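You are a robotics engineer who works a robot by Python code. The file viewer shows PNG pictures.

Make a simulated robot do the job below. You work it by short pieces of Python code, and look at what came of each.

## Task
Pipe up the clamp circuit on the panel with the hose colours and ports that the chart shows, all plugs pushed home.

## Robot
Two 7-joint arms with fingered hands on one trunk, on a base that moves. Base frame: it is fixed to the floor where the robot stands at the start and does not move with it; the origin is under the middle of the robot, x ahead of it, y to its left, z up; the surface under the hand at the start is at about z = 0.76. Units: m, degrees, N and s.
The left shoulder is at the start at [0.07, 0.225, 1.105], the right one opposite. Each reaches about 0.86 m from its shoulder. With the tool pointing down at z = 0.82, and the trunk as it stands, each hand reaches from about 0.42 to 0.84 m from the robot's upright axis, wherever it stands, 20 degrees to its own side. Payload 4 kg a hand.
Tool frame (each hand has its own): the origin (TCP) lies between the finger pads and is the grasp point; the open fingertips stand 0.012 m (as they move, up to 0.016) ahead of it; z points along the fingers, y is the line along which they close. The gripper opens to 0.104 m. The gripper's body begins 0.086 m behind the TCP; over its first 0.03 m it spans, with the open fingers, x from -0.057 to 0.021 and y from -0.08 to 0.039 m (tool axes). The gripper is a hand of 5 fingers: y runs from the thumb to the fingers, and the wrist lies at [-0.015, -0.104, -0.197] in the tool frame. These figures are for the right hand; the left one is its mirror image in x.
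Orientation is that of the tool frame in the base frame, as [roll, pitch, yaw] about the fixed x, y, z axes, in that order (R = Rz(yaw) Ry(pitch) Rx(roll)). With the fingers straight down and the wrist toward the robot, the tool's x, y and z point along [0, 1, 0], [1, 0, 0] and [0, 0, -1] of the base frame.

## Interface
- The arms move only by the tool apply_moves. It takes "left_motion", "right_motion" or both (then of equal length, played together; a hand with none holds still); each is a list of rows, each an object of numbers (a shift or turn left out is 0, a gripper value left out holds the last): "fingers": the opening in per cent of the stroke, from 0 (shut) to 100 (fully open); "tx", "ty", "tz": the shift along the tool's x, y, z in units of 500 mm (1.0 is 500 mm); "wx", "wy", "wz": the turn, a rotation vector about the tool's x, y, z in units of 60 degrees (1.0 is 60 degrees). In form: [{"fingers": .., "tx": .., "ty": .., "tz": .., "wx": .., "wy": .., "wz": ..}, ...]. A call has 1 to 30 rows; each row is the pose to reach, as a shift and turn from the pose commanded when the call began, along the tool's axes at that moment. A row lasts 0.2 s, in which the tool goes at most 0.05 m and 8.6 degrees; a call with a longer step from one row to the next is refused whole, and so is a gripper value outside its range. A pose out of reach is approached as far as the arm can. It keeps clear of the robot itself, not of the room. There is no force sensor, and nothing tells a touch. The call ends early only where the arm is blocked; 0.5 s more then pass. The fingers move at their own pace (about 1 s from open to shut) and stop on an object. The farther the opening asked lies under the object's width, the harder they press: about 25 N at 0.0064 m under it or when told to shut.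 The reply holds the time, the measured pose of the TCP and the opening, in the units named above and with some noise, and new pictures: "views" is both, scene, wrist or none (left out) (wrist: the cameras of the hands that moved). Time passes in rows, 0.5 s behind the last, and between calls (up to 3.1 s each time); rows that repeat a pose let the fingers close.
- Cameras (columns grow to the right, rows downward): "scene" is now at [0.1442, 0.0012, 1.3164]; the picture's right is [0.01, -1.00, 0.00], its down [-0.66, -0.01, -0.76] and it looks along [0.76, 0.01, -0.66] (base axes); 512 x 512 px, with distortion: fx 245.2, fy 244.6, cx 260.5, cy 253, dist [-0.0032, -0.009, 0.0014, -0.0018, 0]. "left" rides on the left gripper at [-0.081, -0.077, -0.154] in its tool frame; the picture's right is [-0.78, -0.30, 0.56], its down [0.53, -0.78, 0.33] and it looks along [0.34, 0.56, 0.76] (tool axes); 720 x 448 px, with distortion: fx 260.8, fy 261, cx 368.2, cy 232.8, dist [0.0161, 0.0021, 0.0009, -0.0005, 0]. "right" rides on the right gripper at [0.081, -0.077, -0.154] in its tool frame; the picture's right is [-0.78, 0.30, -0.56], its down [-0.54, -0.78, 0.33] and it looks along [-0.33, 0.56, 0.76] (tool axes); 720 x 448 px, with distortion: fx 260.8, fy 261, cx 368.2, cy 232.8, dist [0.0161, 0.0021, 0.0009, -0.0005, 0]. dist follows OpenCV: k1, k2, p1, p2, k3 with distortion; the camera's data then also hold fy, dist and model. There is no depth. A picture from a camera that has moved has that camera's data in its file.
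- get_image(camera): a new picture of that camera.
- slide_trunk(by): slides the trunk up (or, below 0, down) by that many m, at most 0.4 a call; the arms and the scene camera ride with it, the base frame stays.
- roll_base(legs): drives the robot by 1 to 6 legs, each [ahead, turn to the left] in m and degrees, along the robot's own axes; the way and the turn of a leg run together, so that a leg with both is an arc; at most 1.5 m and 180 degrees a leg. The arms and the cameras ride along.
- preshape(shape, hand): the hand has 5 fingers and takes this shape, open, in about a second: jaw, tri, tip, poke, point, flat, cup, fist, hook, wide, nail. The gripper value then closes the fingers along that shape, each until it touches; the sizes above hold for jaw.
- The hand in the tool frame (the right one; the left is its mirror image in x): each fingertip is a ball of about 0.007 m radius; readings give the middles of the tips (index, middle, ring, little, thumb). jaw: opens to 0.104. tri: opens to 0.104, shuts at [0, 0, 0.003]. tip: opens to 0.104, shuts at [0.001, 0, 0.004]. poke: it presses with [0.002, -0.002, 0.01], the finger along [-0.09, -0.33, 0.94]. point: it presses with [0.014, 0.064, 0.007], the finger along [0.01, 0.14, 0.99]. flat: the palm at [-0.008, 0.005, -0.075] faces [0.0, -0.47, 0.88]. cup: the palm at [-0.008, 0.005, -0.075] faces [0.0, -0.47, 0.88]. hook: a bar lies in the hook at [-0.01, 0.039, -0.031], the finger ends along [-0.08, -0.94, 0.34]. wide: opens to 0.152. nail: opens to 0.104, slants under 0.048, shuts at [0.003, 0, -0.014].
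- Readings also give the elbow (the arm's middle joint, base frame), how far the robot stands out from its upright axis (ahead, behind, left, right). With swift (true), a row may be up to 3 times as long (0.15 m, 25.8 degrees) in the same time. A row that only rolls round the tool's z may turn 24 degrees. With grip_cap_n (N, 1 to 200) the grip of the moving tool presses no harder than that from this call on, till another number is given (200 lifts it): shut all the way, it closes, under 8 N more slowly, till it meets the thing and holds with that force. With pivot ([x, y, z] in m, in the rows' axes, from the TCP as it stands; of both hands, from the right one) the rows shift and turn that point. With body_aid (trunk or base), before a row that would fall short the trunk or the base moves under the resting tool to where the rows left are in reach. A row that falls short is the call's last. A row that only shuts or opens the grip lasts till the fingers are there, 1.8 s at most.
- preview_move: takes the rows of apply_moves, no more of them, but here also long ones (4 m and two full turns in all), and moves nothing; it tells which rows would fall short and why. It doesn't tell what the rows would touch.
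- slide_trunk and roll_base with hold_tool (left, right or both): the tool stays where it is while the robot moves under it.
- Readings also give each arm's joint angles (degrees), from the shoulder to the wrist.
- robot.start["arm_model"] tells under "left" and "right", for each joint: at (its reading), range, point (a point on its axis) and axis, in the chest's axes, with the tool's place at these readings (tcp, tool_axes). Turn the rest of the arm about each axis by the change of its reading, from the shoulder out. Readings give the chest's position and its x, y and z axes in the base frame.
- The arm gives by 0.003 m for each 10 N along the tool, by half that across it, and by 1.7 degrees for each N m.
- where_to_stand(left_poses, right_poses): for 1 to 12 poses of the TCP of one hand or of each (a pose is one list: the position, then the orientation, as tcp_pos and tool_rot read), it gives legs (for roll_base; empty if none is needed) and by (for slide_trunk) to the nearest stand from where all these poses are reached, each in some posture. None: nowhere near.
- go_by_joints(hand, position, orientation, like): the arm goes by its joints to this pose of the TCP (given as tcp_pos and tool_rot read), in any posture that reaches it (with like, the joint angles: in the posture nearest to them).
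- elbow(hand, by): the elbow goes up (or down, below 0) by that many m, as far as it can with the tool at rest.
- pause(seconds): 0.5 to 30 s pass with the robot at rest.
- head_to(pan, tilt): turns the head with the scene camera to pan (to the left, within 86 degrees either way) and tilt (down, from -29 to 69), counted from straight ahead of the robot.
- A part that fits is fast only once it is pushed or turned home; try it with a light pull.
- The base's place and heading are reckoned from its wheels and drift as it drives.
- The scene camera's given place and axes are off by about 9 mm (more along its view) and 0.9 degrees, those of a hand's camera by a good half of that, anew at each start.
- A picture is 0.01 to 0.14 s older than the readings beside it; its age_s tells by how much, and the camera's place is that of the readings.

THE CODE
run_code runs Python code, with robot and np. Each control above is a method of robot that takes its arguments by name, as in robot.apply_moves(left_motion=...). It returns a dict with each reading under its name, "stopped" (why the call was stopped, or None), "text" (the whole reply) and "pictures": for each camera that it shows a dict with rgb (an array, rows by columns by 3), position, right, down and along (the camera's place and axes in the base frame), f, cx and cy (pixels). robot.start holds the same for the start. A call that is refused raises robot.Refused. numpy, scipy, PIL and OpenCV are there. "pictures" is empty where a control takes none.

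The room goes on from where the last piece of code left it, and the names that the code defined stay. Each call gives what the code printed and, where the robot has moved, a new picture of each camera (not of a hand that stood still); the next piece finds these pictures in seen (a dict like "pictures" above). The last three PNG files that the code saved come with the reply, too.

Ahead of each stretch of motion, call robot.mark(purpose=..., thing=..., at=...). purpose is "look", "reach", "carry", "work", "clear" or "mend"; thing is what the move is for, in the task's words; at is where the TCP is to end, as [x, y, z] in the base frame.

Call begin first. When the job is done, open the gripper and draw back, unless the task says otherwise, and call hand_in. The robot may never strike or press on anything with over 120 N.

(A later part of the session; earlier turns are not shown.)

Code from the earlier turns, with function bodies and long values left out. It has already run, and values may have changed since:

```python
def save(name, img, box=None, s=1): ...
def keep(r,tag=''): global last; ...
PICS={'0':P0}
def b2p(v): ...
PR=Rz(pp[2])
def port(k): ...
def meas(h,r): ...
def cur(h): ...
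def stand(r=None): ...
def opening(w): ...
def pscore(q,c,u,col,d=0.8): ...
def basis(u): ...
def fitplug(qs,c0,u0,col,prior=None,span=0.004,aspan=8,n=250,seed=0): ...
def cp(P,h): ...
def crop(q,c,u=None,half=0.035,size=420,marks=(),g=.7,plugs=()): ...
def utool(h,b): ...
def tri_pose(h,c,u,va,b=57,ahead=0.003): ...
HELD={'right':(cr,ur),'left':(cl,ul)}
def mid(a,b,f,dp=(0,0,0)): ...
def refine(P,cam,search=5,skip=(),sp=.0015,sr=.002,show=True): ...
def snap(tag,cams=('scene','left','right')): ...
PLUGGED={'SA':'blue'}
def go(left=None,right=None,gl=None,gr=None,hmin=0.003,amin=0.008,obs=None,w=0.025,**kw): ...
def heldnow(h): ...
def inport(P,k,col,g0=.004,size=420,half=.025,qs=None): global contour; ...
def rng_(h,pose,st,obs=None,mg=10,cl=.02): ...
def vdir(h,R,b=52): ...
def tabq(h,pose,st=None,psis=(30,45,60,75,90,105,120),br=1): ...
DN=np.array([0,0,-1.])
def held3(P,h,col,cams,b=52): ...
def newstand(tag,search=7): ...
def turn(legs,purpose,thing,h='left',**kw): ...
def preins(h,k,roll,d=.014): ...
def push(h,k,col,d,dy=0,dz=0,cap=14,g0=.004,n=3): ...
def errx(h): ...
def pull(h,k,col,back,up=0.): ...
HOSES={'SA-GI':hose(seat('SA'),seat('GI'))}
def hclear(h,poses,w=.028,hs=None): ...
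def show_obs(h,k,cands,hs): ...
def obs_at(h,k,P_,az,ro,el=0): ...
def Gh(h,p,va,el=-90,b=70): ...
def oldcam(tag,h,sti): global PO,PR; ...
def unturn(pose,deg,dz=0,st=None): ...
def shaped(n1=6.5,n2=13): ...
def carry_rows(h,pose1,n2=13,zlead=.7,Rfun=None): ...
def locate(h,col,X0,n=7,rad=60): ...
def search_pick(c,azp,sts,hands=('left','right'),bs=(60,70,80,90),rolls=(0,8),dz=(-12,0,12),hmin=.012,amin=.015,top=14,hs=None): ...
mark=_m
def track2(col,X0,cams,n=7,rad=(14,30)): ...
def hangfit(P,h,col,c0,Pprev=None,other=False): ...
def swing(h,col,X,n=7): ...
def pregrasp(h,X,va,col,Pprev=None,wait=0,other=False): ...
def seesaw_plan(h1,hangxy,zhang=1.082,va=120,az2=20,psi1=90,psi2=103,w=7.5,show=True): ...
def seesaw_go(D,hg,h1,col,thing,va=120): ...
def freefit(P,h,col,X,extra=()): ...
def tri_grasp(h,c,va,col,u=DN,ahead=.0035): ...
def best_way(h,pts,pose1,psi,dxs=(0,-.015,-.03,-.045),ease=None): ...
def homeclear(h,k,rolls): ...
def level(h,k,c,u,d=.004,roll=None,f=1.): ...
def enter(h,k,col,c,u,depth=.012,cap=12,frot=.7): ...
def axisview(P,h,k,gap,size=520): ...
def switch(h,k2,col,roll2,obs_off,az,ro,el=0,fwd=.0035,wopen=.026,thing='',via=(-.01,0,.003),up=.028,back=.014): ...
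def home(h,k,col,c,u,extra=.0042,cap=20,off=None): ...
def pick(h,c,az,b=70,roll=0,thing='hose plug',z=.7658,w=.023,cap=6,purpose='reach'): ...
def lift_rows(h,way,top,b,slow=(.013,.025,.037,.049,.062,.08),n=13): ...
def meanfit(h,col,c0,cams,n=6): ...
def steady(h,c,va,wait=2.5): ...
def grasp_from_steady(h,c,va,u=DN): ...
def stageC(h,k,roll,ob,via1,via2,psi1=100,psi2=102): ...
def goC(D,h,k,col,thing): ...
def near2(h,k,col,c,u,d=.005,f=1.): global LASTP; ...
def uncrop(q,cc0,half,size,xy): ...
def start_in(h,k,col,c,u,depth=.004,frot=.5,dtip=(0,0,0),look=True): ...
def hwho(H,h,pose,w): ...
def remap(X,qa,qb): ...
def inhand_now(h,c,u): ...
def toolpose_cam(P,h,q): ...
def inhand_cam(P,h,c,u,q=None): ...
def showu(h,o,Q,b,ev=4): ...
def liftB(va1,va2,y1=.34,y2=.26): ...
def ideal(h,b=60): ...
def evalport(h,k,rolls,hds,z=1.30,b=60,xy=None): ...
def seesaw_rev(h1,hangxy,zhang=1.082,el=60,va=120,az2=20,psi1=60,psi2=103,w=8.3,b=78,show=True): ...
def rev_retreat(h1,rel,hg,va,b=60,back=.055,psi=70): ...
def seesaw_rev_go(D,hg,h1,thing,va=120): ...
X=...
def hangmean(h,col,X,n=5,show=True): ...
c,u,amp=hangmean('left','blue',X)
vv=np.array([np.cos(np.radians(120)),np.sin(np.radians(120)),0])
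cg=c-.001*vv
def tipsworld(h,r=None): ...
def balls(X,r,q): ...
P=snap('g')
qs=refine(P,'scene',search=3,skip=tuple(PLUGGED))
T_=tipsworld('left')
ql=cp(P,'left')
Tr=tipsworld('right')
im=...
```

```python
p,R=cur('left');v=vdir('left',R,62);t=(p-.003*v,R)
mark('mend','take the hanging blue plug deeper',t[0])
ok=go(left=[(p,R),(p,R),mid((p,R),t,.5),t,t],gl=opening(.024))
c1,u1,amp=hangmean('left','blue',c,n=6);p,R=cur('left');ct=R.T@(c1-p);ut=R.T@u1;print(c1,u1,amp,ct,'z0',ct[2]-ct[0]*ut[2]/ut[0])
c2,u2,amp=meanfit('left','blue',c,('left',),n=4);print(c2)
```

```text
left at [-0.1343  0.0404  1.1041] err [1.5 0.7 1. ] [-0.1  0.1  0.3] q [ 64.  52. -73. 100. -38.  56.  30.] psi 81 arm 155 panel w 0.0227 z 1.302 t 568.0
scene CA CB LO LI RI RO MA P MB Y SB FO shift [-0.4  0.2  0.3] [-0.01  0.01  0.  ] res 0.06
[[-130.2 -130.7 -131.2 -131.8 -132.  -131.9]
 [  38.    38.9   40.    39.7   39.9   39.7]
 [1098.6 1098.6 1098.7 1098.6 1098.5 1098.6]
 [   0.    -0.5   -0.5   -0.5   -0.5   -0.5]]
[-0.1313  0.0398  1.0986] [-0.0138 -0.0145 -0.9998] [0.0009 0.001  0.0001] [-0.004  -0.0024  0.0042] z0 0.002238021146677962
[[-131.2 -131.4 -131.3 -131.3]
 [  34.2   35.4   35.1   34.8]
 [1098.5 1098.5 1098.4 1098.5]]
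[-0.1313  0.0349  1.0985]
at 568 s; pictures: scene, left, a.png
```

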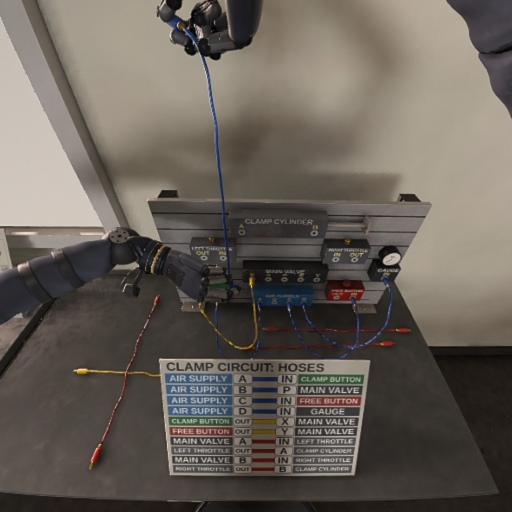

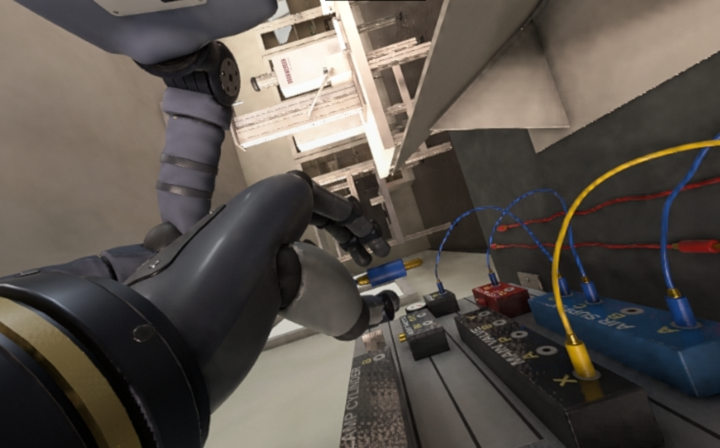

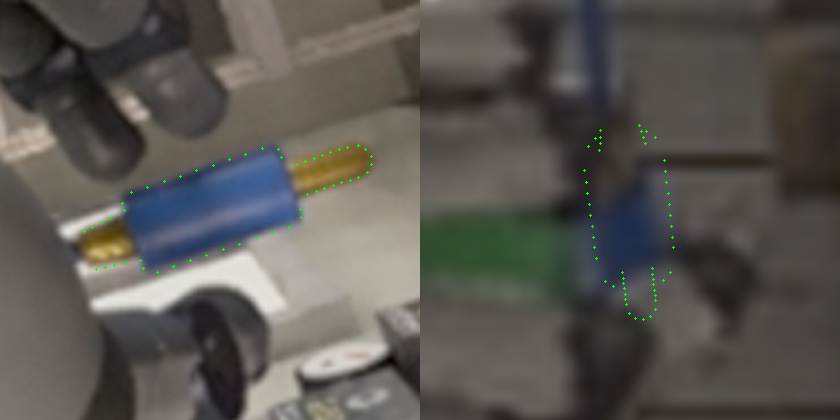

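```python
p,R=cur('left');t=(p-.0008*R[:,1]-.0004*v+.0008*DN,R)
ok=go(left=[t]*6,gl=[opening(.021)]+[0]*5,grip_cap_n=5);print([last['left_fingertips'][i] for i in(0,1,4)])
P=snap('g');im=held3(P,'left','blue',('left',),b=60);T_=tipsworld('left');qs=cp(P,'scene');c_,u_=heldnow('left')
save('a.png',np.hstack([im,crop(qs,c_,u_,size=360,g=.5)]))
```

```text
left at [-0.1334  0.0405  1.1033] err [0.7 0.3 0.6] [-0.1  0.1  0.2] q [ 64.  52. -73. 100. -38.  56.  30.] psi 81 arm 154 panel w 0.0064 z 1.302 t 570.3
[[-0.0088, 0.0094, 0.003], [0.0085, 0.0118, 0.0046], [-0.0001, -0.0125, 0.0028]]
left held c [-1.5 -1.   7.5] z0 6.3 b 52.7 yaw -1.1 [43.0]
at 570 s; pictures: scene, left, a.png
```

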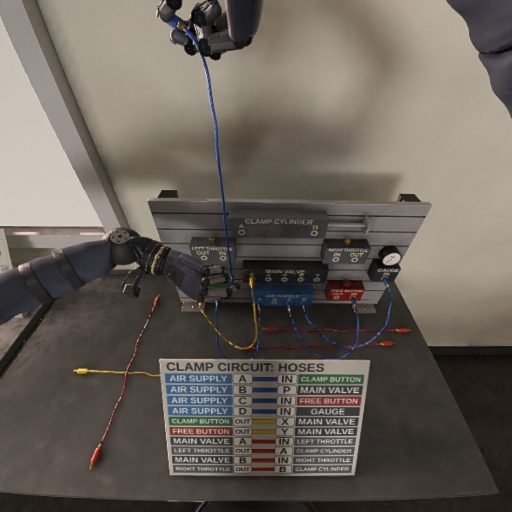

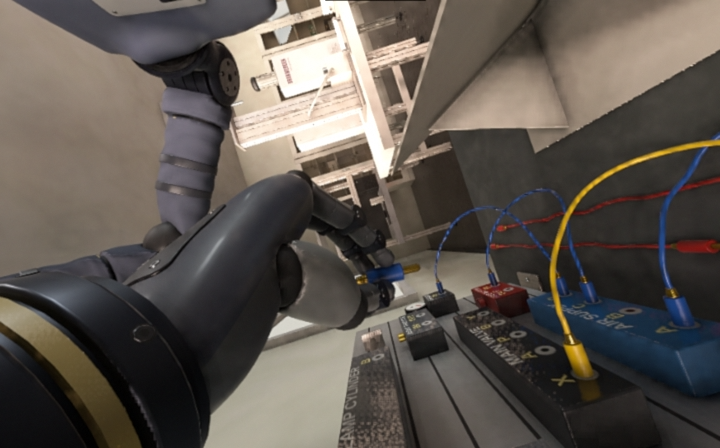

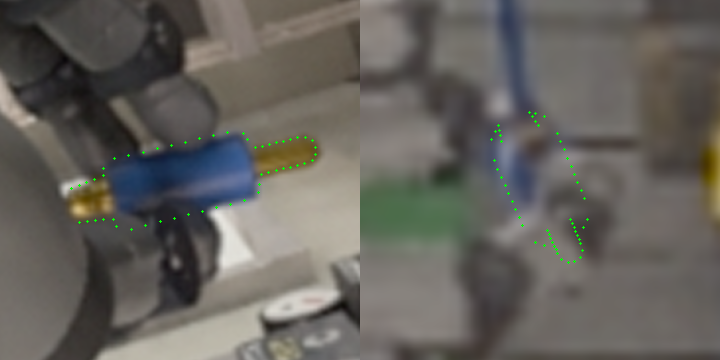

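```python
p,R=cur('left');t=(p-.003*v,R)
ok=go(left=[(p,R),mid((p,R),t,.5),t,t,t]+[t]*4,gl=[opening(.02)]*5+[0]*4,grip_cap_n=5);print([last['left_fingertips'][i] for i in(0,1,4)])
P=snap('g');im=held3(P,'left','blue',('left',),b=60);im2=held3(P,'right','blue',('right',),b=60);save('a.png',np.hstack([im,im2]));print([last['right_fingertips'][i] for i in(0,1,4)])
```

```text
left at [-0.1319  0.0379  1.1034] err [ 2.1  1.3 -0.6] [-0.1  0.1  0.3] q [ 64.  52. -73. 100. -39.  56.  30.] psi 81 arm 152 panel w 0.0055 z 1.302 t 573.8
[[-0.0088, 0.0094, 0.003], [0.0087, 0.0102, 0.0045], [0.0005, -0.0122, 0.0017]]
left held c [-2.2 -1.4  6.8] z0 5.0 b 49.5 yaw -3.4 [43.0]
right held c [2.7 0.1 4.2] z0 1.2 b 42.6 yaw -14.1 [68.0]
[[0.0092, 0.009, 0.0046], [-0.008, 0.0091, 0.0032], [-0.0011, -0.0121, 0.0036]]
at 574 s; pictures: scene, a.png
```

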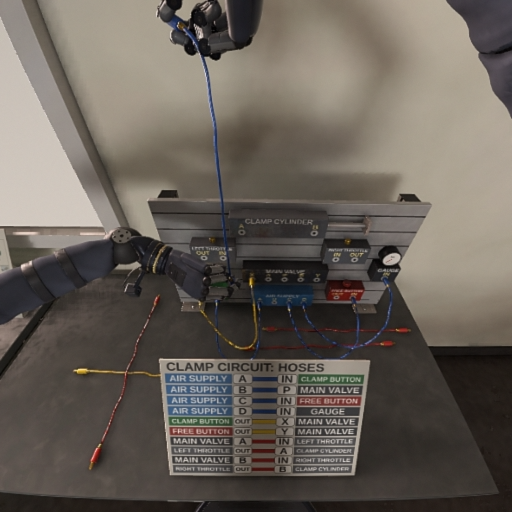

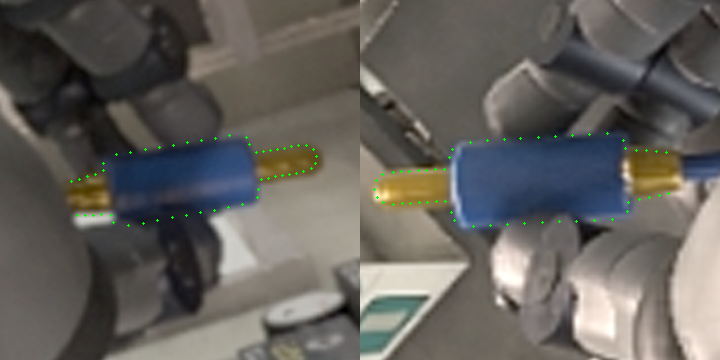

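```python
def held4(P,h,col,cams,bs=(45,60,75)):
    p,R=cur(h);qs=[cp(P,x) for x in cams];ft=np.array(last[h+'_fingertips']);ym=(ft[4,1]+(ft[0,1]+ft[1,1])/2)/2;out=[]
    def prior(c,u):
        ct=R.T@(c-p);ut=R.T@u;z0=ct[2]-ct[0]*ut[2]/ut[0]
        return ((ct[1]-ym)/2e-3)**2+(ut[1]/.1)**2+((z0-.0036)/.004)**2
    for b_ in bs:
        u0=utool(h,b_);c0=np.array([0,0,.0036])+.0035*u0
        c,u,s=fitplug(qs,p+R@c0,R@u0,col,prior=prior,aspan=8,span=.004,n=120);ct=R.T@(c-p);ut=R.T@u;out.append((sum(s)-prior(c,u),c,u,ct,ut))
        print(h,b_,(ct*1e3).round(1),'z0 %.1f b %.1f yaw %.1f'%((ct[2]-ct[0]*ut[2]/ut[0])*1e3,np.degrees(np.arctan2(abs(ut[0]),ut[2])),np.degrees(np.arcsin(ut[1]))),[float(x) for x in s],'tot %.0f'%out[-1][0])
    _,c,u,ct,ut=max(out,key=lambda a:a[0]);HELD[h]=(ct,ut);return np.hstack([crop(q,c,u,size=360) for q in qs])
save('a.png',np.vstack([held4(P,'right','blue',('right','scene')),held4(P,'left','blue',('left','scene'))]))
```

```text
right 45 [ 3.3 -0.6  2.3] z0 -1.0 b 44.9 yaw -15.2 [69.0, 31.0] tot 92
right 60 [3.5 2.1 1.6] z0 -1.3 b 50.2 yaw 1.6 [19.0, 43.0] tot 57
right 75 [1.4 0.5 5.8] z0 5.2 b 66.0 yaw 6.6 [11.0, 31.0] tot 39
left 45 [-3.2 -2.3  4.8] z0 1.8 b 46.9 yaw -2.5 [42.0, 11.0] tot 52
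left 60 [-3.2 -2.3  4.8] z0 1.8 b 47.0 yaw -2.5 [42.0, 11.0] tot 52
left 75 [-1.  -0.1  9.6] z0 9.1 b 65.3 yaw -10.4 [43.0, 7.0] tot 45
at 574 s; pictures: a.png
```

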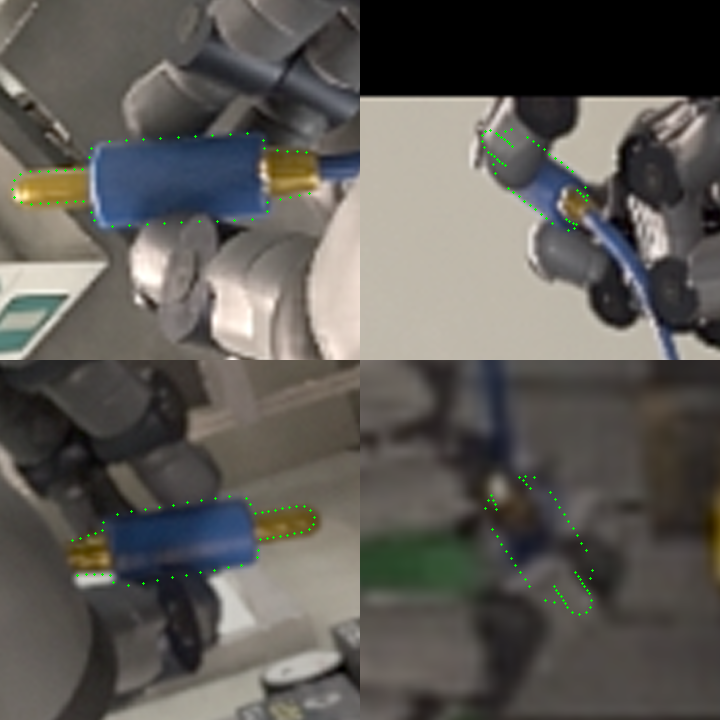

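```python
u_=utool('left',52);u_[1]=-.04;HELD['left']=(np.array([-.0027,-.0016,.0055]),u_/np.linalg.norm(u_))
show_obs('right','SB',[([-.115,.175,.07],29,48,0),([-.115,.175,.09],29,55,0),([-.115,.165,.08],25,65,0),([-.12,.15,.085],25,60,0)],list(HOSES.values()))
for ro in(8,12,15):
    t=preins('left','SB',ro);print(ro,rng_('left',t,stand()),rng_('left',(t[0]+[.036,0,0],t[1]),stand()));homeclear('left','SB',(ro,))
```

```text
[-0.115, 0.175, 0.07] 29 48 0 d 0.36 elev 43 graze 15 [224. 302.] hand 64 hose 17 [  71.   64. -105.  107. -120.   33.  -37.] 8..120(e107)
[-0.115, 0.175, 0.09] 29 55 0 d 0.38 elev 42 graze 13 [243. 283.] hand 71 hose 22 [  73.   66. -105.  105. -102.   32.  -50.] -4..120(e105)
[-0.115, 0.165, 0.08] 25 65 0 d 0.37 elev 37 graze 13 [255. 274.] hand 71 hose 15 [  68.   65. -101.  101.  -86.   28.  -58.] -8..120(e101)
[-0.12, 0.15, 0.085] 25 60 0 d 0.36 elev 42 graze 15 [254. 270.] hand 65 hose 33 [  72.   64. -106.  106. -104.   29.  -41.] -4..120(e106)
8 -(e48) -(e34)
8 [(0, 1, 'sup'), (1, 6, 'sup'), (2, 7, 'sup'), (7, 8, 'pSA')] camera [(50, 'mv'), (43, 'mv')]
12 84..92(e53) -(e40)
12 [(0, 1, 'sup'), (1, 6, 'sup'), (8, 7, 'pSA'), (2, 7, 'pSA')] camera [(52, 'mv'), (45, 'mv')]
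15 80..100(e56) 76..76(e44)
15 [(0, 1, 'sup'), (8, 5, 'pSA'), (2, 5, 'pSA'), (1, 6, 'sup')] camera [(53, 'mv'), (47, 'mv')]
at 574 s; pictures: none, as the robot has not moved
```

```python
turn([[0,-10]],'carry','blue hose to air supply B and main valve P')
P=newstand('s6')
ob=obs_at('right','SB',[-.12,.155,.08],27,58)
show_obs('right','SB',[([-.12,.155,.08],27,58,0)],list(HOSES.values()))
t=preins('left','SB',8);print(rng_('left',t,stand()),rng_('left',(t[0]+[.036,0,0],t[1]),stand()),cur('left')[0],cur('right')[0])
D=stageC('left','SB',8,ob,[np.array([-.115,-.065,1.03]),np.array([-.085,-.075,.93])],[np.array([-.14,-.14,1.35]),np.array([-.15,-.23,1.1])],psi1=98,psi2=100)
print(hclear('left',D['left'],.013))
```

```text
None [0.0859, 0.0824, -25.2] 0.0052 0.0034 575.5
s6 scene 9; s6 left 7; s6 right 8; ba med 0.21 out 2/756 Z0 0.8479 stand [ 0.6977 -0.0606] -14.83 tips [ 1.6  0.1 -2.4  0.2 -1.9 -0.1  0.7  0.9]
  scene [-1.3 -0.8 -0.3] [-0.71  0.27 -0.89]
  left [-6.   4.   1.8] [-0.71  0.1  -0.52]
  right [0.1 0.5 5.2] [-0.29  0.13  0.37]
stand [ -0.626  -0.018 -10.349   1.302]
[-0.12, 0.155, 0.08] 27 58 0 d 0.36 elev 42 graze 15 [246. 274.] hand 69 hose 28 [  77.   48. -110.   98.  -96.   30.  -49.] -4..124(e98)
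76..124(e62) 80..124(e53) [-0.1288 -0.048   1.1028] [-0.0902 -0.012   1.5187]
way (np.float64(0.028813161518112633), 0, -0.045)
way (np.float64(0.06711183579212474), 0, 0.01)
left n 22 min mg 15 arm 26 hand 30 minq6 57 end q [  59.   -0.  -99.   62. -149.   99.   11.]
right n 22 min mg 24 arm 105 hand 65 minq6 49 end q [  50.   49.  -72.   98. -108.   49.  -56.]
sep 46
0 dist 0.422 ends 0.392 low 1.114 xmin -0.139 clear L 11 R 11 room 126 cyl
2 dist 0.401 ends 0.373 low 1.093 xmin -0.171 clear L 11 R 10 room 127 cyl
4 dist 0.377 ends 0.352 low 1.067 xmin -0.194 clear L 12 R 9 room 133 cyl
6 dist 0.352 ends 0.330 low 1.041 xmin -0.209 clear L 13 R 10 room 120 chart
8 dist 0.326 ends 0.308 low 1.014 xmin -0.224 clear L 15 R 10 room 81 chart
10 dist 0.302 ends 0.289 low 0.986 xmin -0.238 clear L 15 R 10 room 42 chart
12 dist 0.279 ends 0.271 low 0.958 xmin -0.249 clear L 16 R 10 room 9 chart
14 dist 0.255 ends 0.252 low 0.929 xmin -0.249 clear L 16 R 10 room 17 chart
16 dist 0.229 ends 0.229 low 0.902 xmin -0.245 clear L 16 R 10 room 42 gs12
18 dist 0.206 ends 0.211 low 0.854 xmin -0.232 clear L 16 R 11 room 32 gs11
20 dist 0.191 ends 0.199 low 0.811 xmin -0.217 clear L 16 R 11 room 30 gs10
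21 dist 0.189 ends 0.197 low 0.802 xmin -0.214 clear L 16 R 11 room 29 gs10
4 28
[145, 138, 129, 118, 106, 94, 83, 74, 66, 59, 53, 49, 45, 34, 25, 20, 13, 4, 5, 13, 16, 14]
at 576 s; pictures: scene, right, left
```

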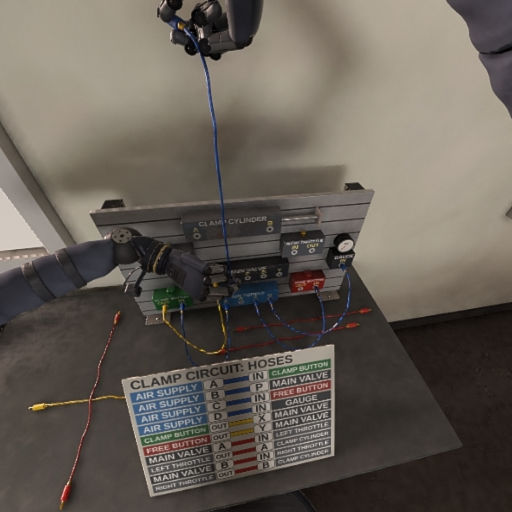

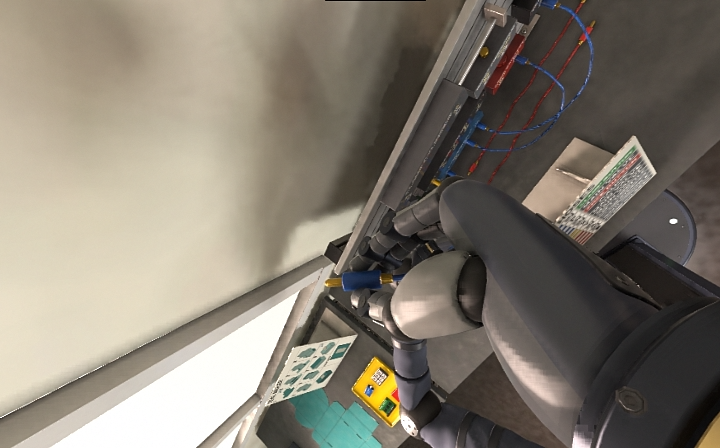

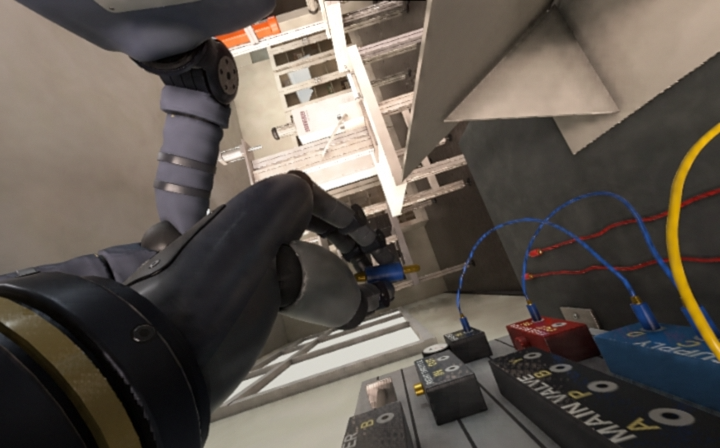

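```python
D=stageC('left','SB',8,ob,[np.array([-.115,-.075,1.03]),np.array([-.085,-.095,.93])],[np.array([-.13,-.15,1.35]),np.array([-.135,-.245,1.1])],psi1=98,psi2=100)
print(hclear('left',D['left'],.013))
for i in(12,16,21): print(i);tabq('left',D['left'][i],psis=(60,75,90,105))
```

```text
way (np.float64(0.03384056477746531), -0.02, -0.03)
way (np.float64(0.08057564458179096), 0, 0.01)
left n 22 min mg 15 arm 26 hand 34 minq6 57 end q [  59.   -0.  -99.   62. -149.   99.   11.]
right n 22 min mg 24 arm 105 hand 68 minq6 49 end q [  50.   49.  -72.   98. -108.   49.  -56.]
sep 46
0 dist 0.422 ends 0.392 low 1.114 xmin -0.139 clear L 11 R 11 room 127 cyl
2 dist 0.402 ends 0.373 low 1.094 xmin -0.172 clear L 11 R 10 room 134 cyl
4 dist 0.377 ends 0.351 low 1.069 xmin -0.197 clear L 12 R 9 room 128 chart
6 dist 0.351 ends 0.329 low 1.043 xmin -0.216 clear L 13 R 9 room 107 chart
8 dist 0.325 ends 0.307 low 1.015 xmin -0.226 clear L 14 R 9 room 77 chart
10 dist 0.301 ends 0.287 low 0.987 xmin -0.233 clear L 15 R 10 room 45 chart
12 dist 0.278 ends 0.269 low 0.959 xmin -0.239 clear L 16 R 10 room 20 chart
14 dist 0.253 ends 0.249 low 0.930 xmin -0.240 clear L 16 R 10 room 27 chart
16 dist 0.227 ends 0.227 low 0.902 xmin -0.237 clear L 16 R 10 room 52 gs12
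18 dist 0.206 ends 0.210 low 0.854 xmin -0.227 clear L 16 R 10 room 40 gs11
20 dist 0.192 ends 0.199 low 0.811 xmin -0.217 clear L 16 R 11 room 31 gs10
21 dist 0.189 ends 0.197 low 0.802 xmin -0.214 clear L 16 R 11 room 29 gs10
14 28
[146, 140, 133, 125, 115, 106, 97, 88, 79, 72, 66, 58, 52, 45, 39, 29, 21, 15, 14, 17, 17, 14]
12
  psi 60 [  56.   18.  -68.   91. -117.   99.   23.] arm 72 Ez 1.130
  psi 75 [  68.   21.  -83.   91. -105.   88.   27.] arm 106 Ez 1.184
  psi 90 [ 76.  21. -95.  91. -97.  79.  29.] arm 105 Ez 1.226
  psi 105 [  88.   19. -110.   91.  -87.   68.   29.] arm 104 Ez 1.283
16
  psi 60 [  54.    9.  -75.   80. -141.  104.   10.] arm 41 Ez 1.112
  psi 75 [  64.   10.  -89.   80. -128.   96.   18.] arm 90 Ez 1.158
  psi 90 [  72.   10. -100.   80. -119.   90.   22.] arm 97 Ez 1.194
  psi 105 [  81.    7. -113.   80. -107.   80.   26.] arm 101 Ez 1.243
21
  psi 60 [  49.   -0.  -81.   62. -168.  103.    1.] arm -1 Ez 1.087
  psi 75 [  57.    0.  -95.   62. -153.  100.    9.] arm 22 Ez 1.119
  psi 90 [  63.   -1. -106.   62. -142.   97.   15.] arm 32 Ez 1.146
  psi 105 [  70.   -4. -119.   62. -128.   91.   21.] arm 39 Ez 1.181
at 576 s; pictures: none, as the robot has not moved
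```

```python
r=goC(D,'left','SB','blue','blue plug to air supply B')
if r is not None:
    c,u=r;P=PICS['m1'];_=inhand_cam(P,'left',c,u,q=refine(P,'left',show=False))
```

```text
left at [-0.0466 -0.0703  0.8503] err [-0.4 -0.6 -0.2] [ 0.   0.  -0.1] q [  70.   -4. -119.   62. -128.   90.   21.] psi 104 arm 38 chart w 0.0038 z 1.305 t 580.5
right at [-0.12   -0.227   0.9279] err [ 0.  -1.3 -0.7] [ 0.  -0.1 -0.3] q [  55.   50.  -80.   97. -106.   44.  -54.] psi 85 arm 106 chart w 0.0036 z 1.305 t 580.5
left MA P shift [ 0.1  0.  -0.1] [ 0.13  0.   -0.1 ] res 0.15
right MA P MB Y SB FO shift [ 0.7 -0.3 -0.5] [ 0.01 -0.03  0.  ] res 0.28
tip-port mm [-13.5   0.    1.6] az -3.8 el 2.6 vs held [0.5 0.  1.6] [41.0, 28.0]
in hand [-3.6  0.3  5.4] z0 2.8 b 54.1 yaw -6.2 tips(i,m,t) s [  4.  -11.5  -2.8] v [ 4.6 -6.5 -1.3] y [ 10.1   9.9 -12.7] hand-cmd [-0.  -0.2 -0. ]
at 581 s; pictures: scene, right, left, a.png
```

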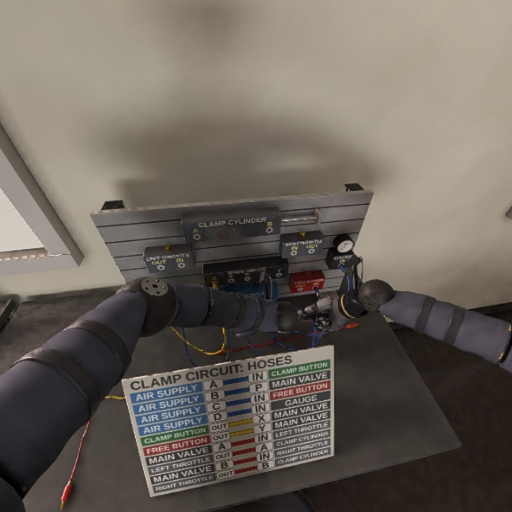

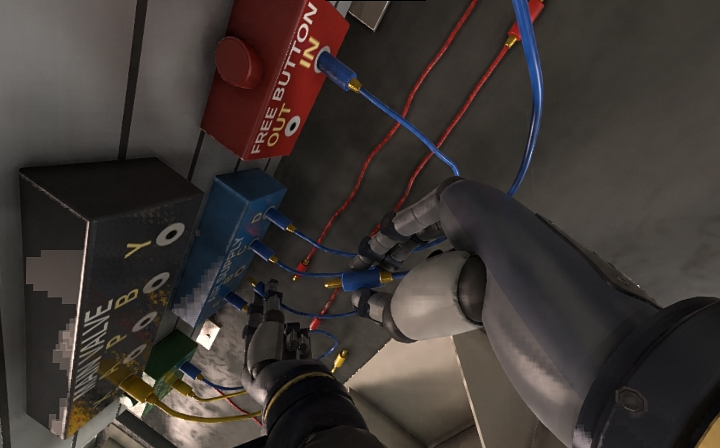

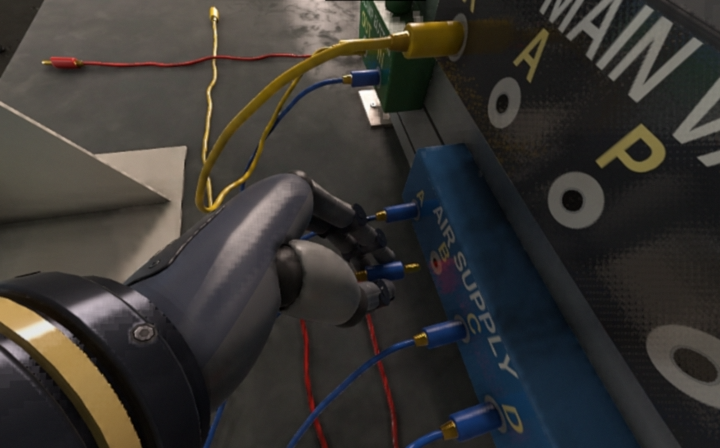

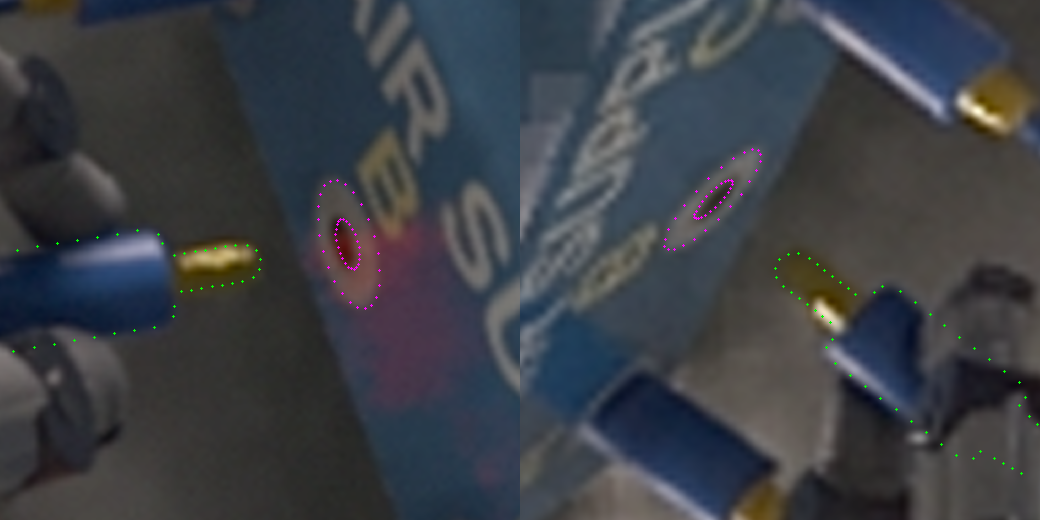

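```python
r=near2('left','SB','blue',c,u,d=.005)
if r is not None: c,u=r
```

```text
left at [-0.038  -0.0725  0.8503] err [-0.3 -1.2  0.6] [ 0.1  0.1 -0.2] q [  67.   -5. -112.   56. -130.   93.   15.] psi 97 arm 52 chart w 0.0058 z 1.303 t 581.7
track [-0.3  0.  -0.3] ncc 0.94
track [0.4 0.4 0.6] ncc 0.97
ball-port mm [-7.8 -0.3  0.4] az 0.6 el -0.9 [43.0, 24.0]
at 582 s; pictures: scene, left, a.png
```

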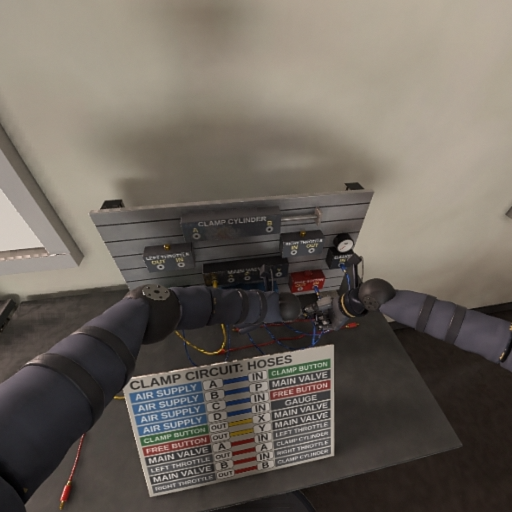

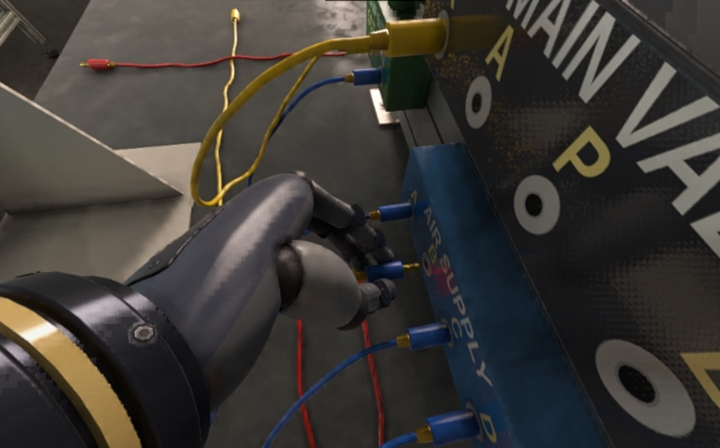

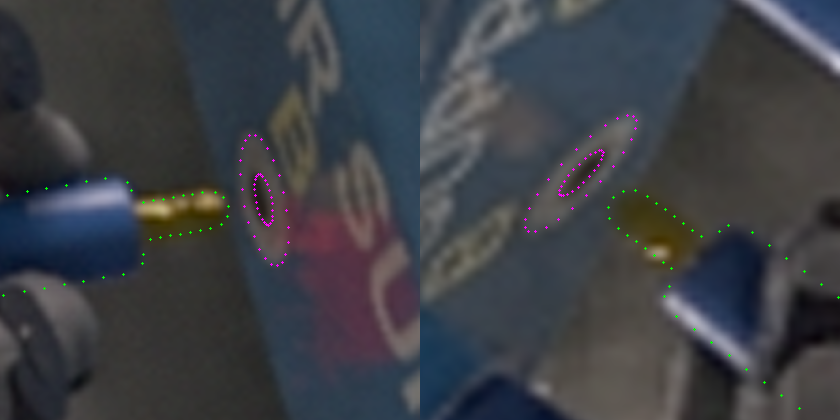

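```python
K=port('SB');c,u=start_in('left','SB','blue',c,u,depth=.007,frot=.5);_=inhand_cam(PICS['e'],'left',c,u)
```

```text
left at [-0.0258 -0.0721  0.8498] err [-1.8 -0.7  0. ] [0. 0. 0.] q [  63.   -4. -104.   52. -139.   95.   10.] psi 87 arm 48 chart w 0.0054 z 1.304 t 583.2
track [-0.7  0.3 -0.4] ncc 0.87
track [0.1 0.4 0.6] ncc 0.89
SB gap 9.5 az 0.6 el 0.8 centre off [-0.1 -0.3] [31.0, 15.0]
track [-0.7  0.3 -0.4] ncc 0.87
track [0.1 0.4 0.6] ncc 0.89
track [-0.7  0.3 -0.4] ncc 0.87
track [0.1 0.4 0.6] ncc 0.89
in hand [-2.9  0.3  4.9] z0 2.8 b 54.8 yaw -5.6 tips(i,m,t) s [  3.8 -10.7  -2.7] v [ 3.8 -6.7 -0.8] y [ 10.6   8.9 -12.1] hand-cmd [-1.9 -0.6  0. ]
at 583 s; pictures: scene, left, a.png
```

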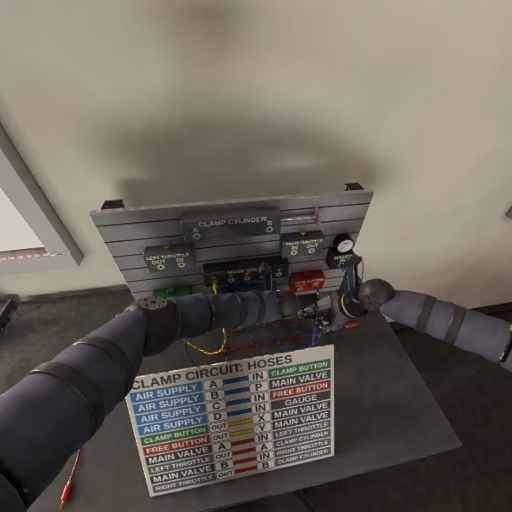

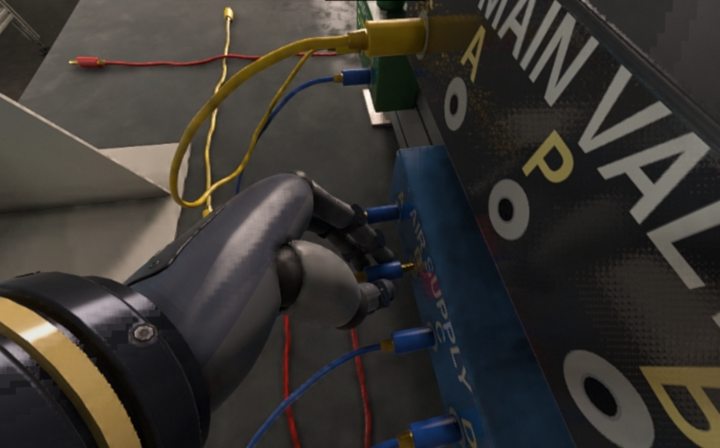

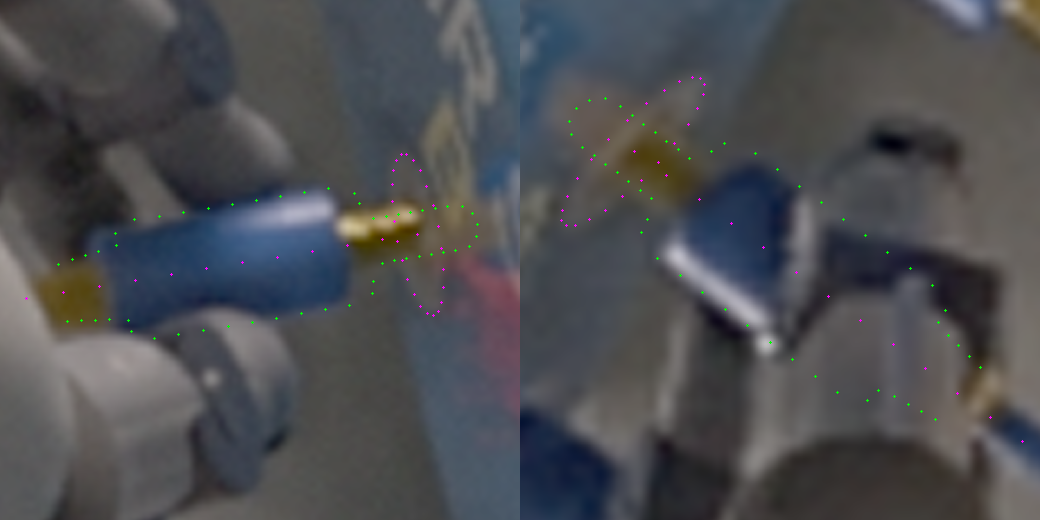

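```python
c,u=home('left','SB','blue',c,u,extra=.0045,cap=18,off=(.0002,.0014));_=inhand_cam(PICS['e'],'left',c,u)
```

```text
left at [-0.0118 -0.072   0.8502] err [-7.7 -0.3  0.3] [0.2 0.2 0.2] q [  61.   -5. -100.   49. -142.   94.    7.] psi 84 arm 47 chart w 0.0048 z 1.303 t 584.5
track [-1.3  0.6 -0.3] ncc 0.82
track [-0.2  0.1 -0.1] ncc 0.89
SB gap 4.8 az -3.5 el -0.4 centre off [1.5 0.2] [20.0, 7.0]
track [-1.3  0.6 -0.3] ncc 0.82
track [-0.2  0.1 -0.1] ncc 0.89
track [-1.3  0.6 -0.3] ncc 0.82
track [-0.2  0.1 -0.1] ncc 0.89
in hand [-1.1  1.8  3.4] z0 2.6 b 53.2 yaw -9.7 tips(i,m,t) s [ 4.  -8.5 -1.6] v [ 2.9 -7.  -1.4] y [  9.1   7.4 -11. ] hand-cmd [-8.7 -0.2  0.3]
at 585 s; pictures: scene, left, a.png
```

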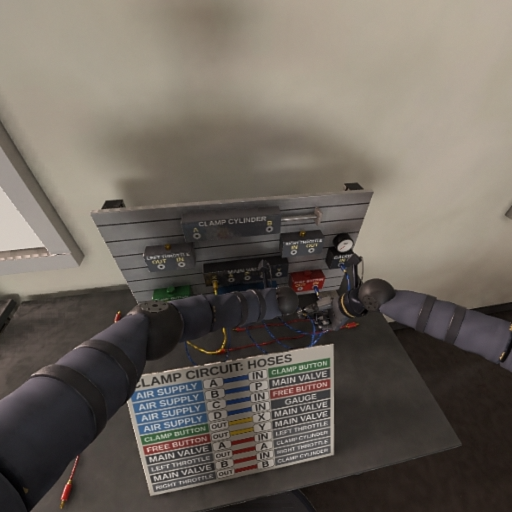

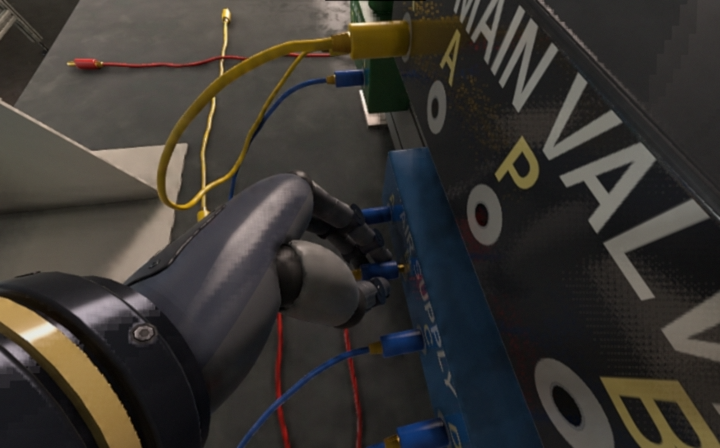

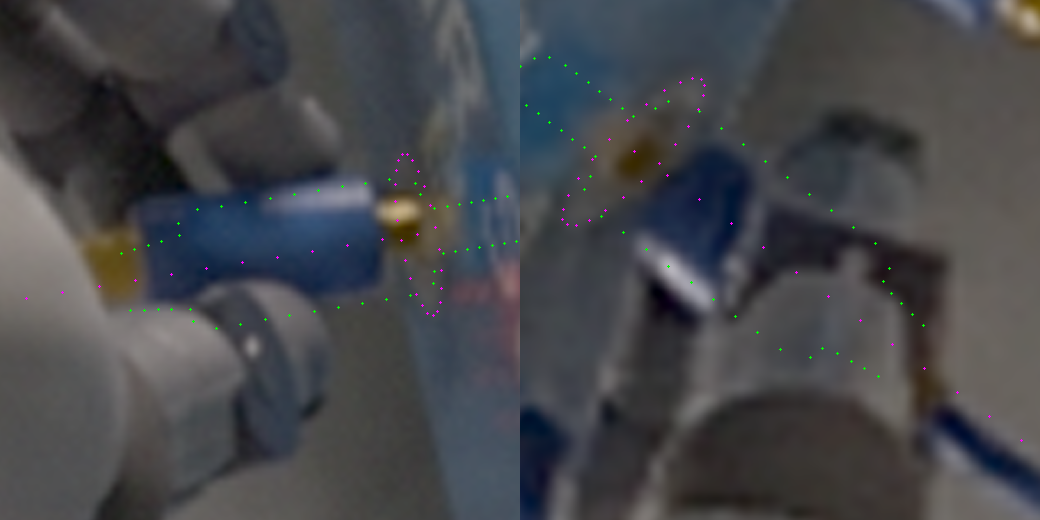

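```python
c,u=push('left','SB','blue',.003,-.0021,-.0009,cap=22,g0=.002,n=3)
save('a.png',axisview(PICS['e'],'left','SB',0));_=inhand_cam(PICS['e'],'left',c,u)
```

```text
left at [-0.0088 -0.0741  0.8493] err [-8.4  0.2 -0.6] [0.1 0.2 0.2] q [  61.   -6. -100.   48. -142.   94.    7.] psi 84 arm 47 chart w 0.0046 z 1.302 t 585.4
track [-0.5  0.4 -0.1] ncc 0.79
track [0.2 0.1 0.3] ncc 0.90
SB gap 1.9 az -4.1 el 1.0 centre off [ 1.3 -0.3] [14.0, 7.0]
track [-0.5  0.3 -0.1] ncc 0.79
track [0.2 0.1 0.3] ncc 0.90
track [-0.5  0.4 -0.1] ncc 0.79
track [0.2 0.1 0.3] ncc 0.90
in hand [-1.1  2.6  2.4] z0 1.7 b 54.4 yaw -10.5 tips(i,m,t) s [ 6.7 -8.9 -1.2] v [ 2.7 -6.9 -1.9] y [  9.5   6.1 -10.9] hand-cmd [-8.2  0.8 -0. ]
at 585 s; pictures: scene, left, a.png
```

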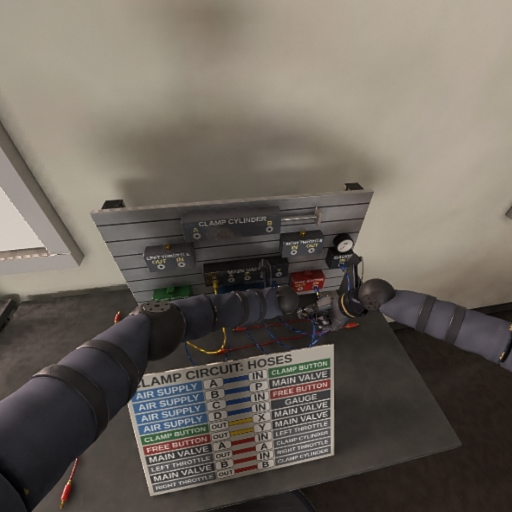

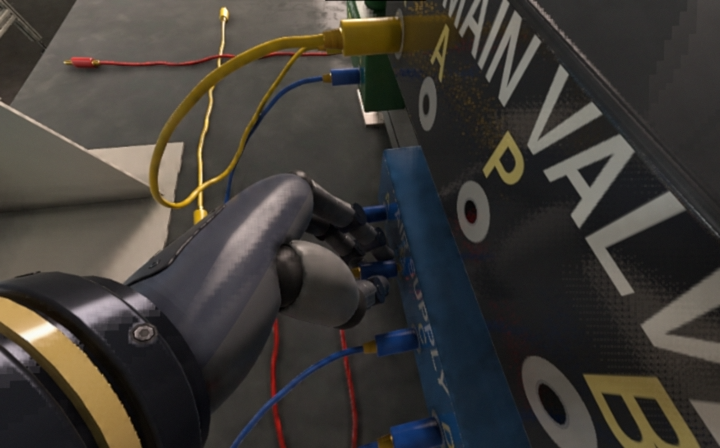

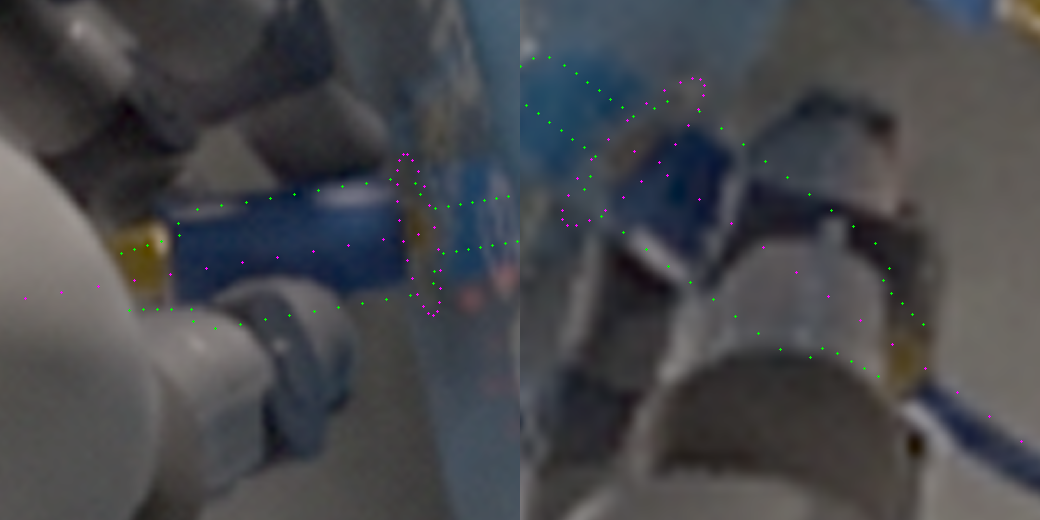

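```python
c,u=push('left','SB','blue',.0028,-.002,-.0002,cap=22,g0=.0,n=3)
save('a.png',axisview(PICS['e'],'left','SB',0));_=inhand_cam(PICS['e'],'left',c,u)
```

```text
left at [-0.006  -0.0761  0.8491] err [-9.1  1.3  0.4] [0.1 0.2 0.5] q [  61.   -6. -100.   46. -142.   93.    6.] psi 84 arm 47 chart w 0.0046 z 1.303 t 586.2
track [-0.4  0.5 -0.2] ncc 0.76
track [0.5 0.2 0.5] ncc 0.91
SB gap 1.1 az -3.8 el 5.3 centre off [ 1.1 -1.5] [12.0, 7.0]
track [-0.4  0.5 -0.2] ncc 0.76
track [0.5 0.2 0.5] ncc 0.91
track [-0.4  0.5 -0.2] ncc 0.75
track [0.5 0.2 0.5] ncc 0.91
in hand [0.4 4.3 3.1] z0 3.3 b 58.7 yaw -10.8 tips(i,m,t) s [ 6.7 -8.3  0.4] v [ 1.9 -5.9  0.6] y [  8.5   3.7 -11.6] hand-cmd [-9.1  1.2  0.6]
at 586 s; pictures: scene, a.png
```

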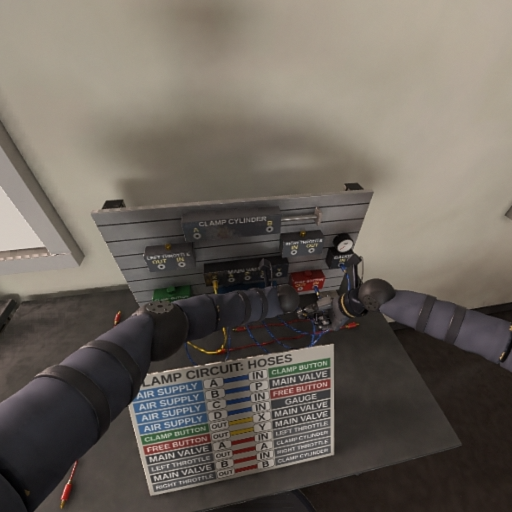

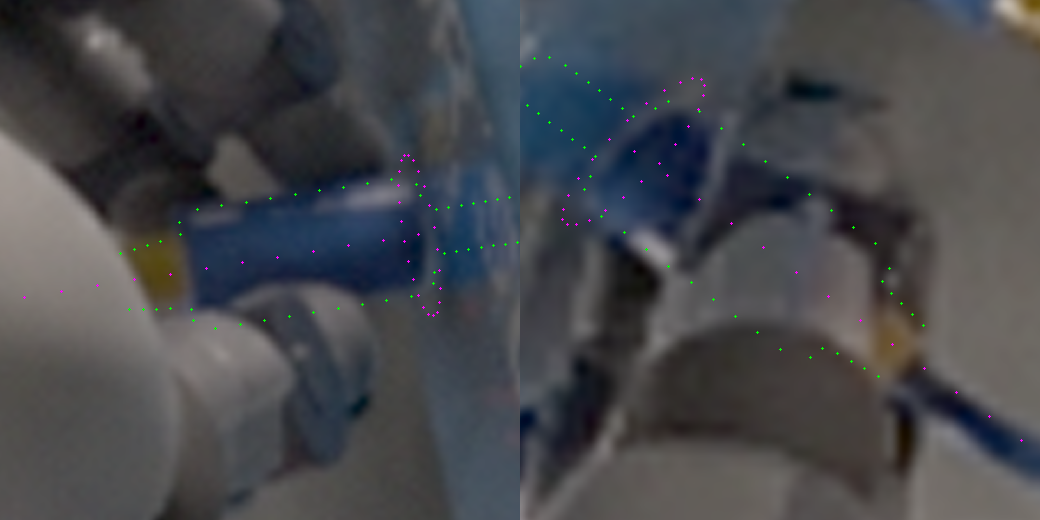

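```python
def pull2(h,k,col,net=.0042,rest=None):
    e=errx(h)-(np.zeros(3) if rest is None else np.array(rest));p,R=cur(h);d=np.array([e[0]*1.1-net,e[1],e[2]*.7]);mark('work','light pull on the plug',p+d)
    ok=go(**{h:[(p+d*f,R) for f in(.45,.8,1)],'g'+h[0]:0},hmin=-.014)
    P=snap('e');c,u,im=inport(P,k,col,g0=.001);save('a.png',axisview(P,h,k,0));return c,u
c,u=pull2('left','SB','blue',rest=(-.0003,-.0008,0))
```

```text
left at [-0.0198 -0.074   0.8493] err [ 1.9 -0.7 -0.6] [-0.1 -0.2  0.1] q [  61.   -5. -100.   49. -143.   94.    8.] psi 84 arm 49 chart w 0.0042 z 1.302 t 587.1
track [ 0.3 -0.4 -0.3] ncc 0.78
track [ 0.5 -0.4 -0.1] ncc 0.81
SB gap 0.8 az -5.9 el 6.8 centre off [ 1.8 -1.8] [14.0, 7.0]
track [ 0.3 -0.4 -0.3] ncc 0.78
track [ 0.5 -0.4 -0.1] ncc 0.81
at 587 s; pictures: scene, a.png
```

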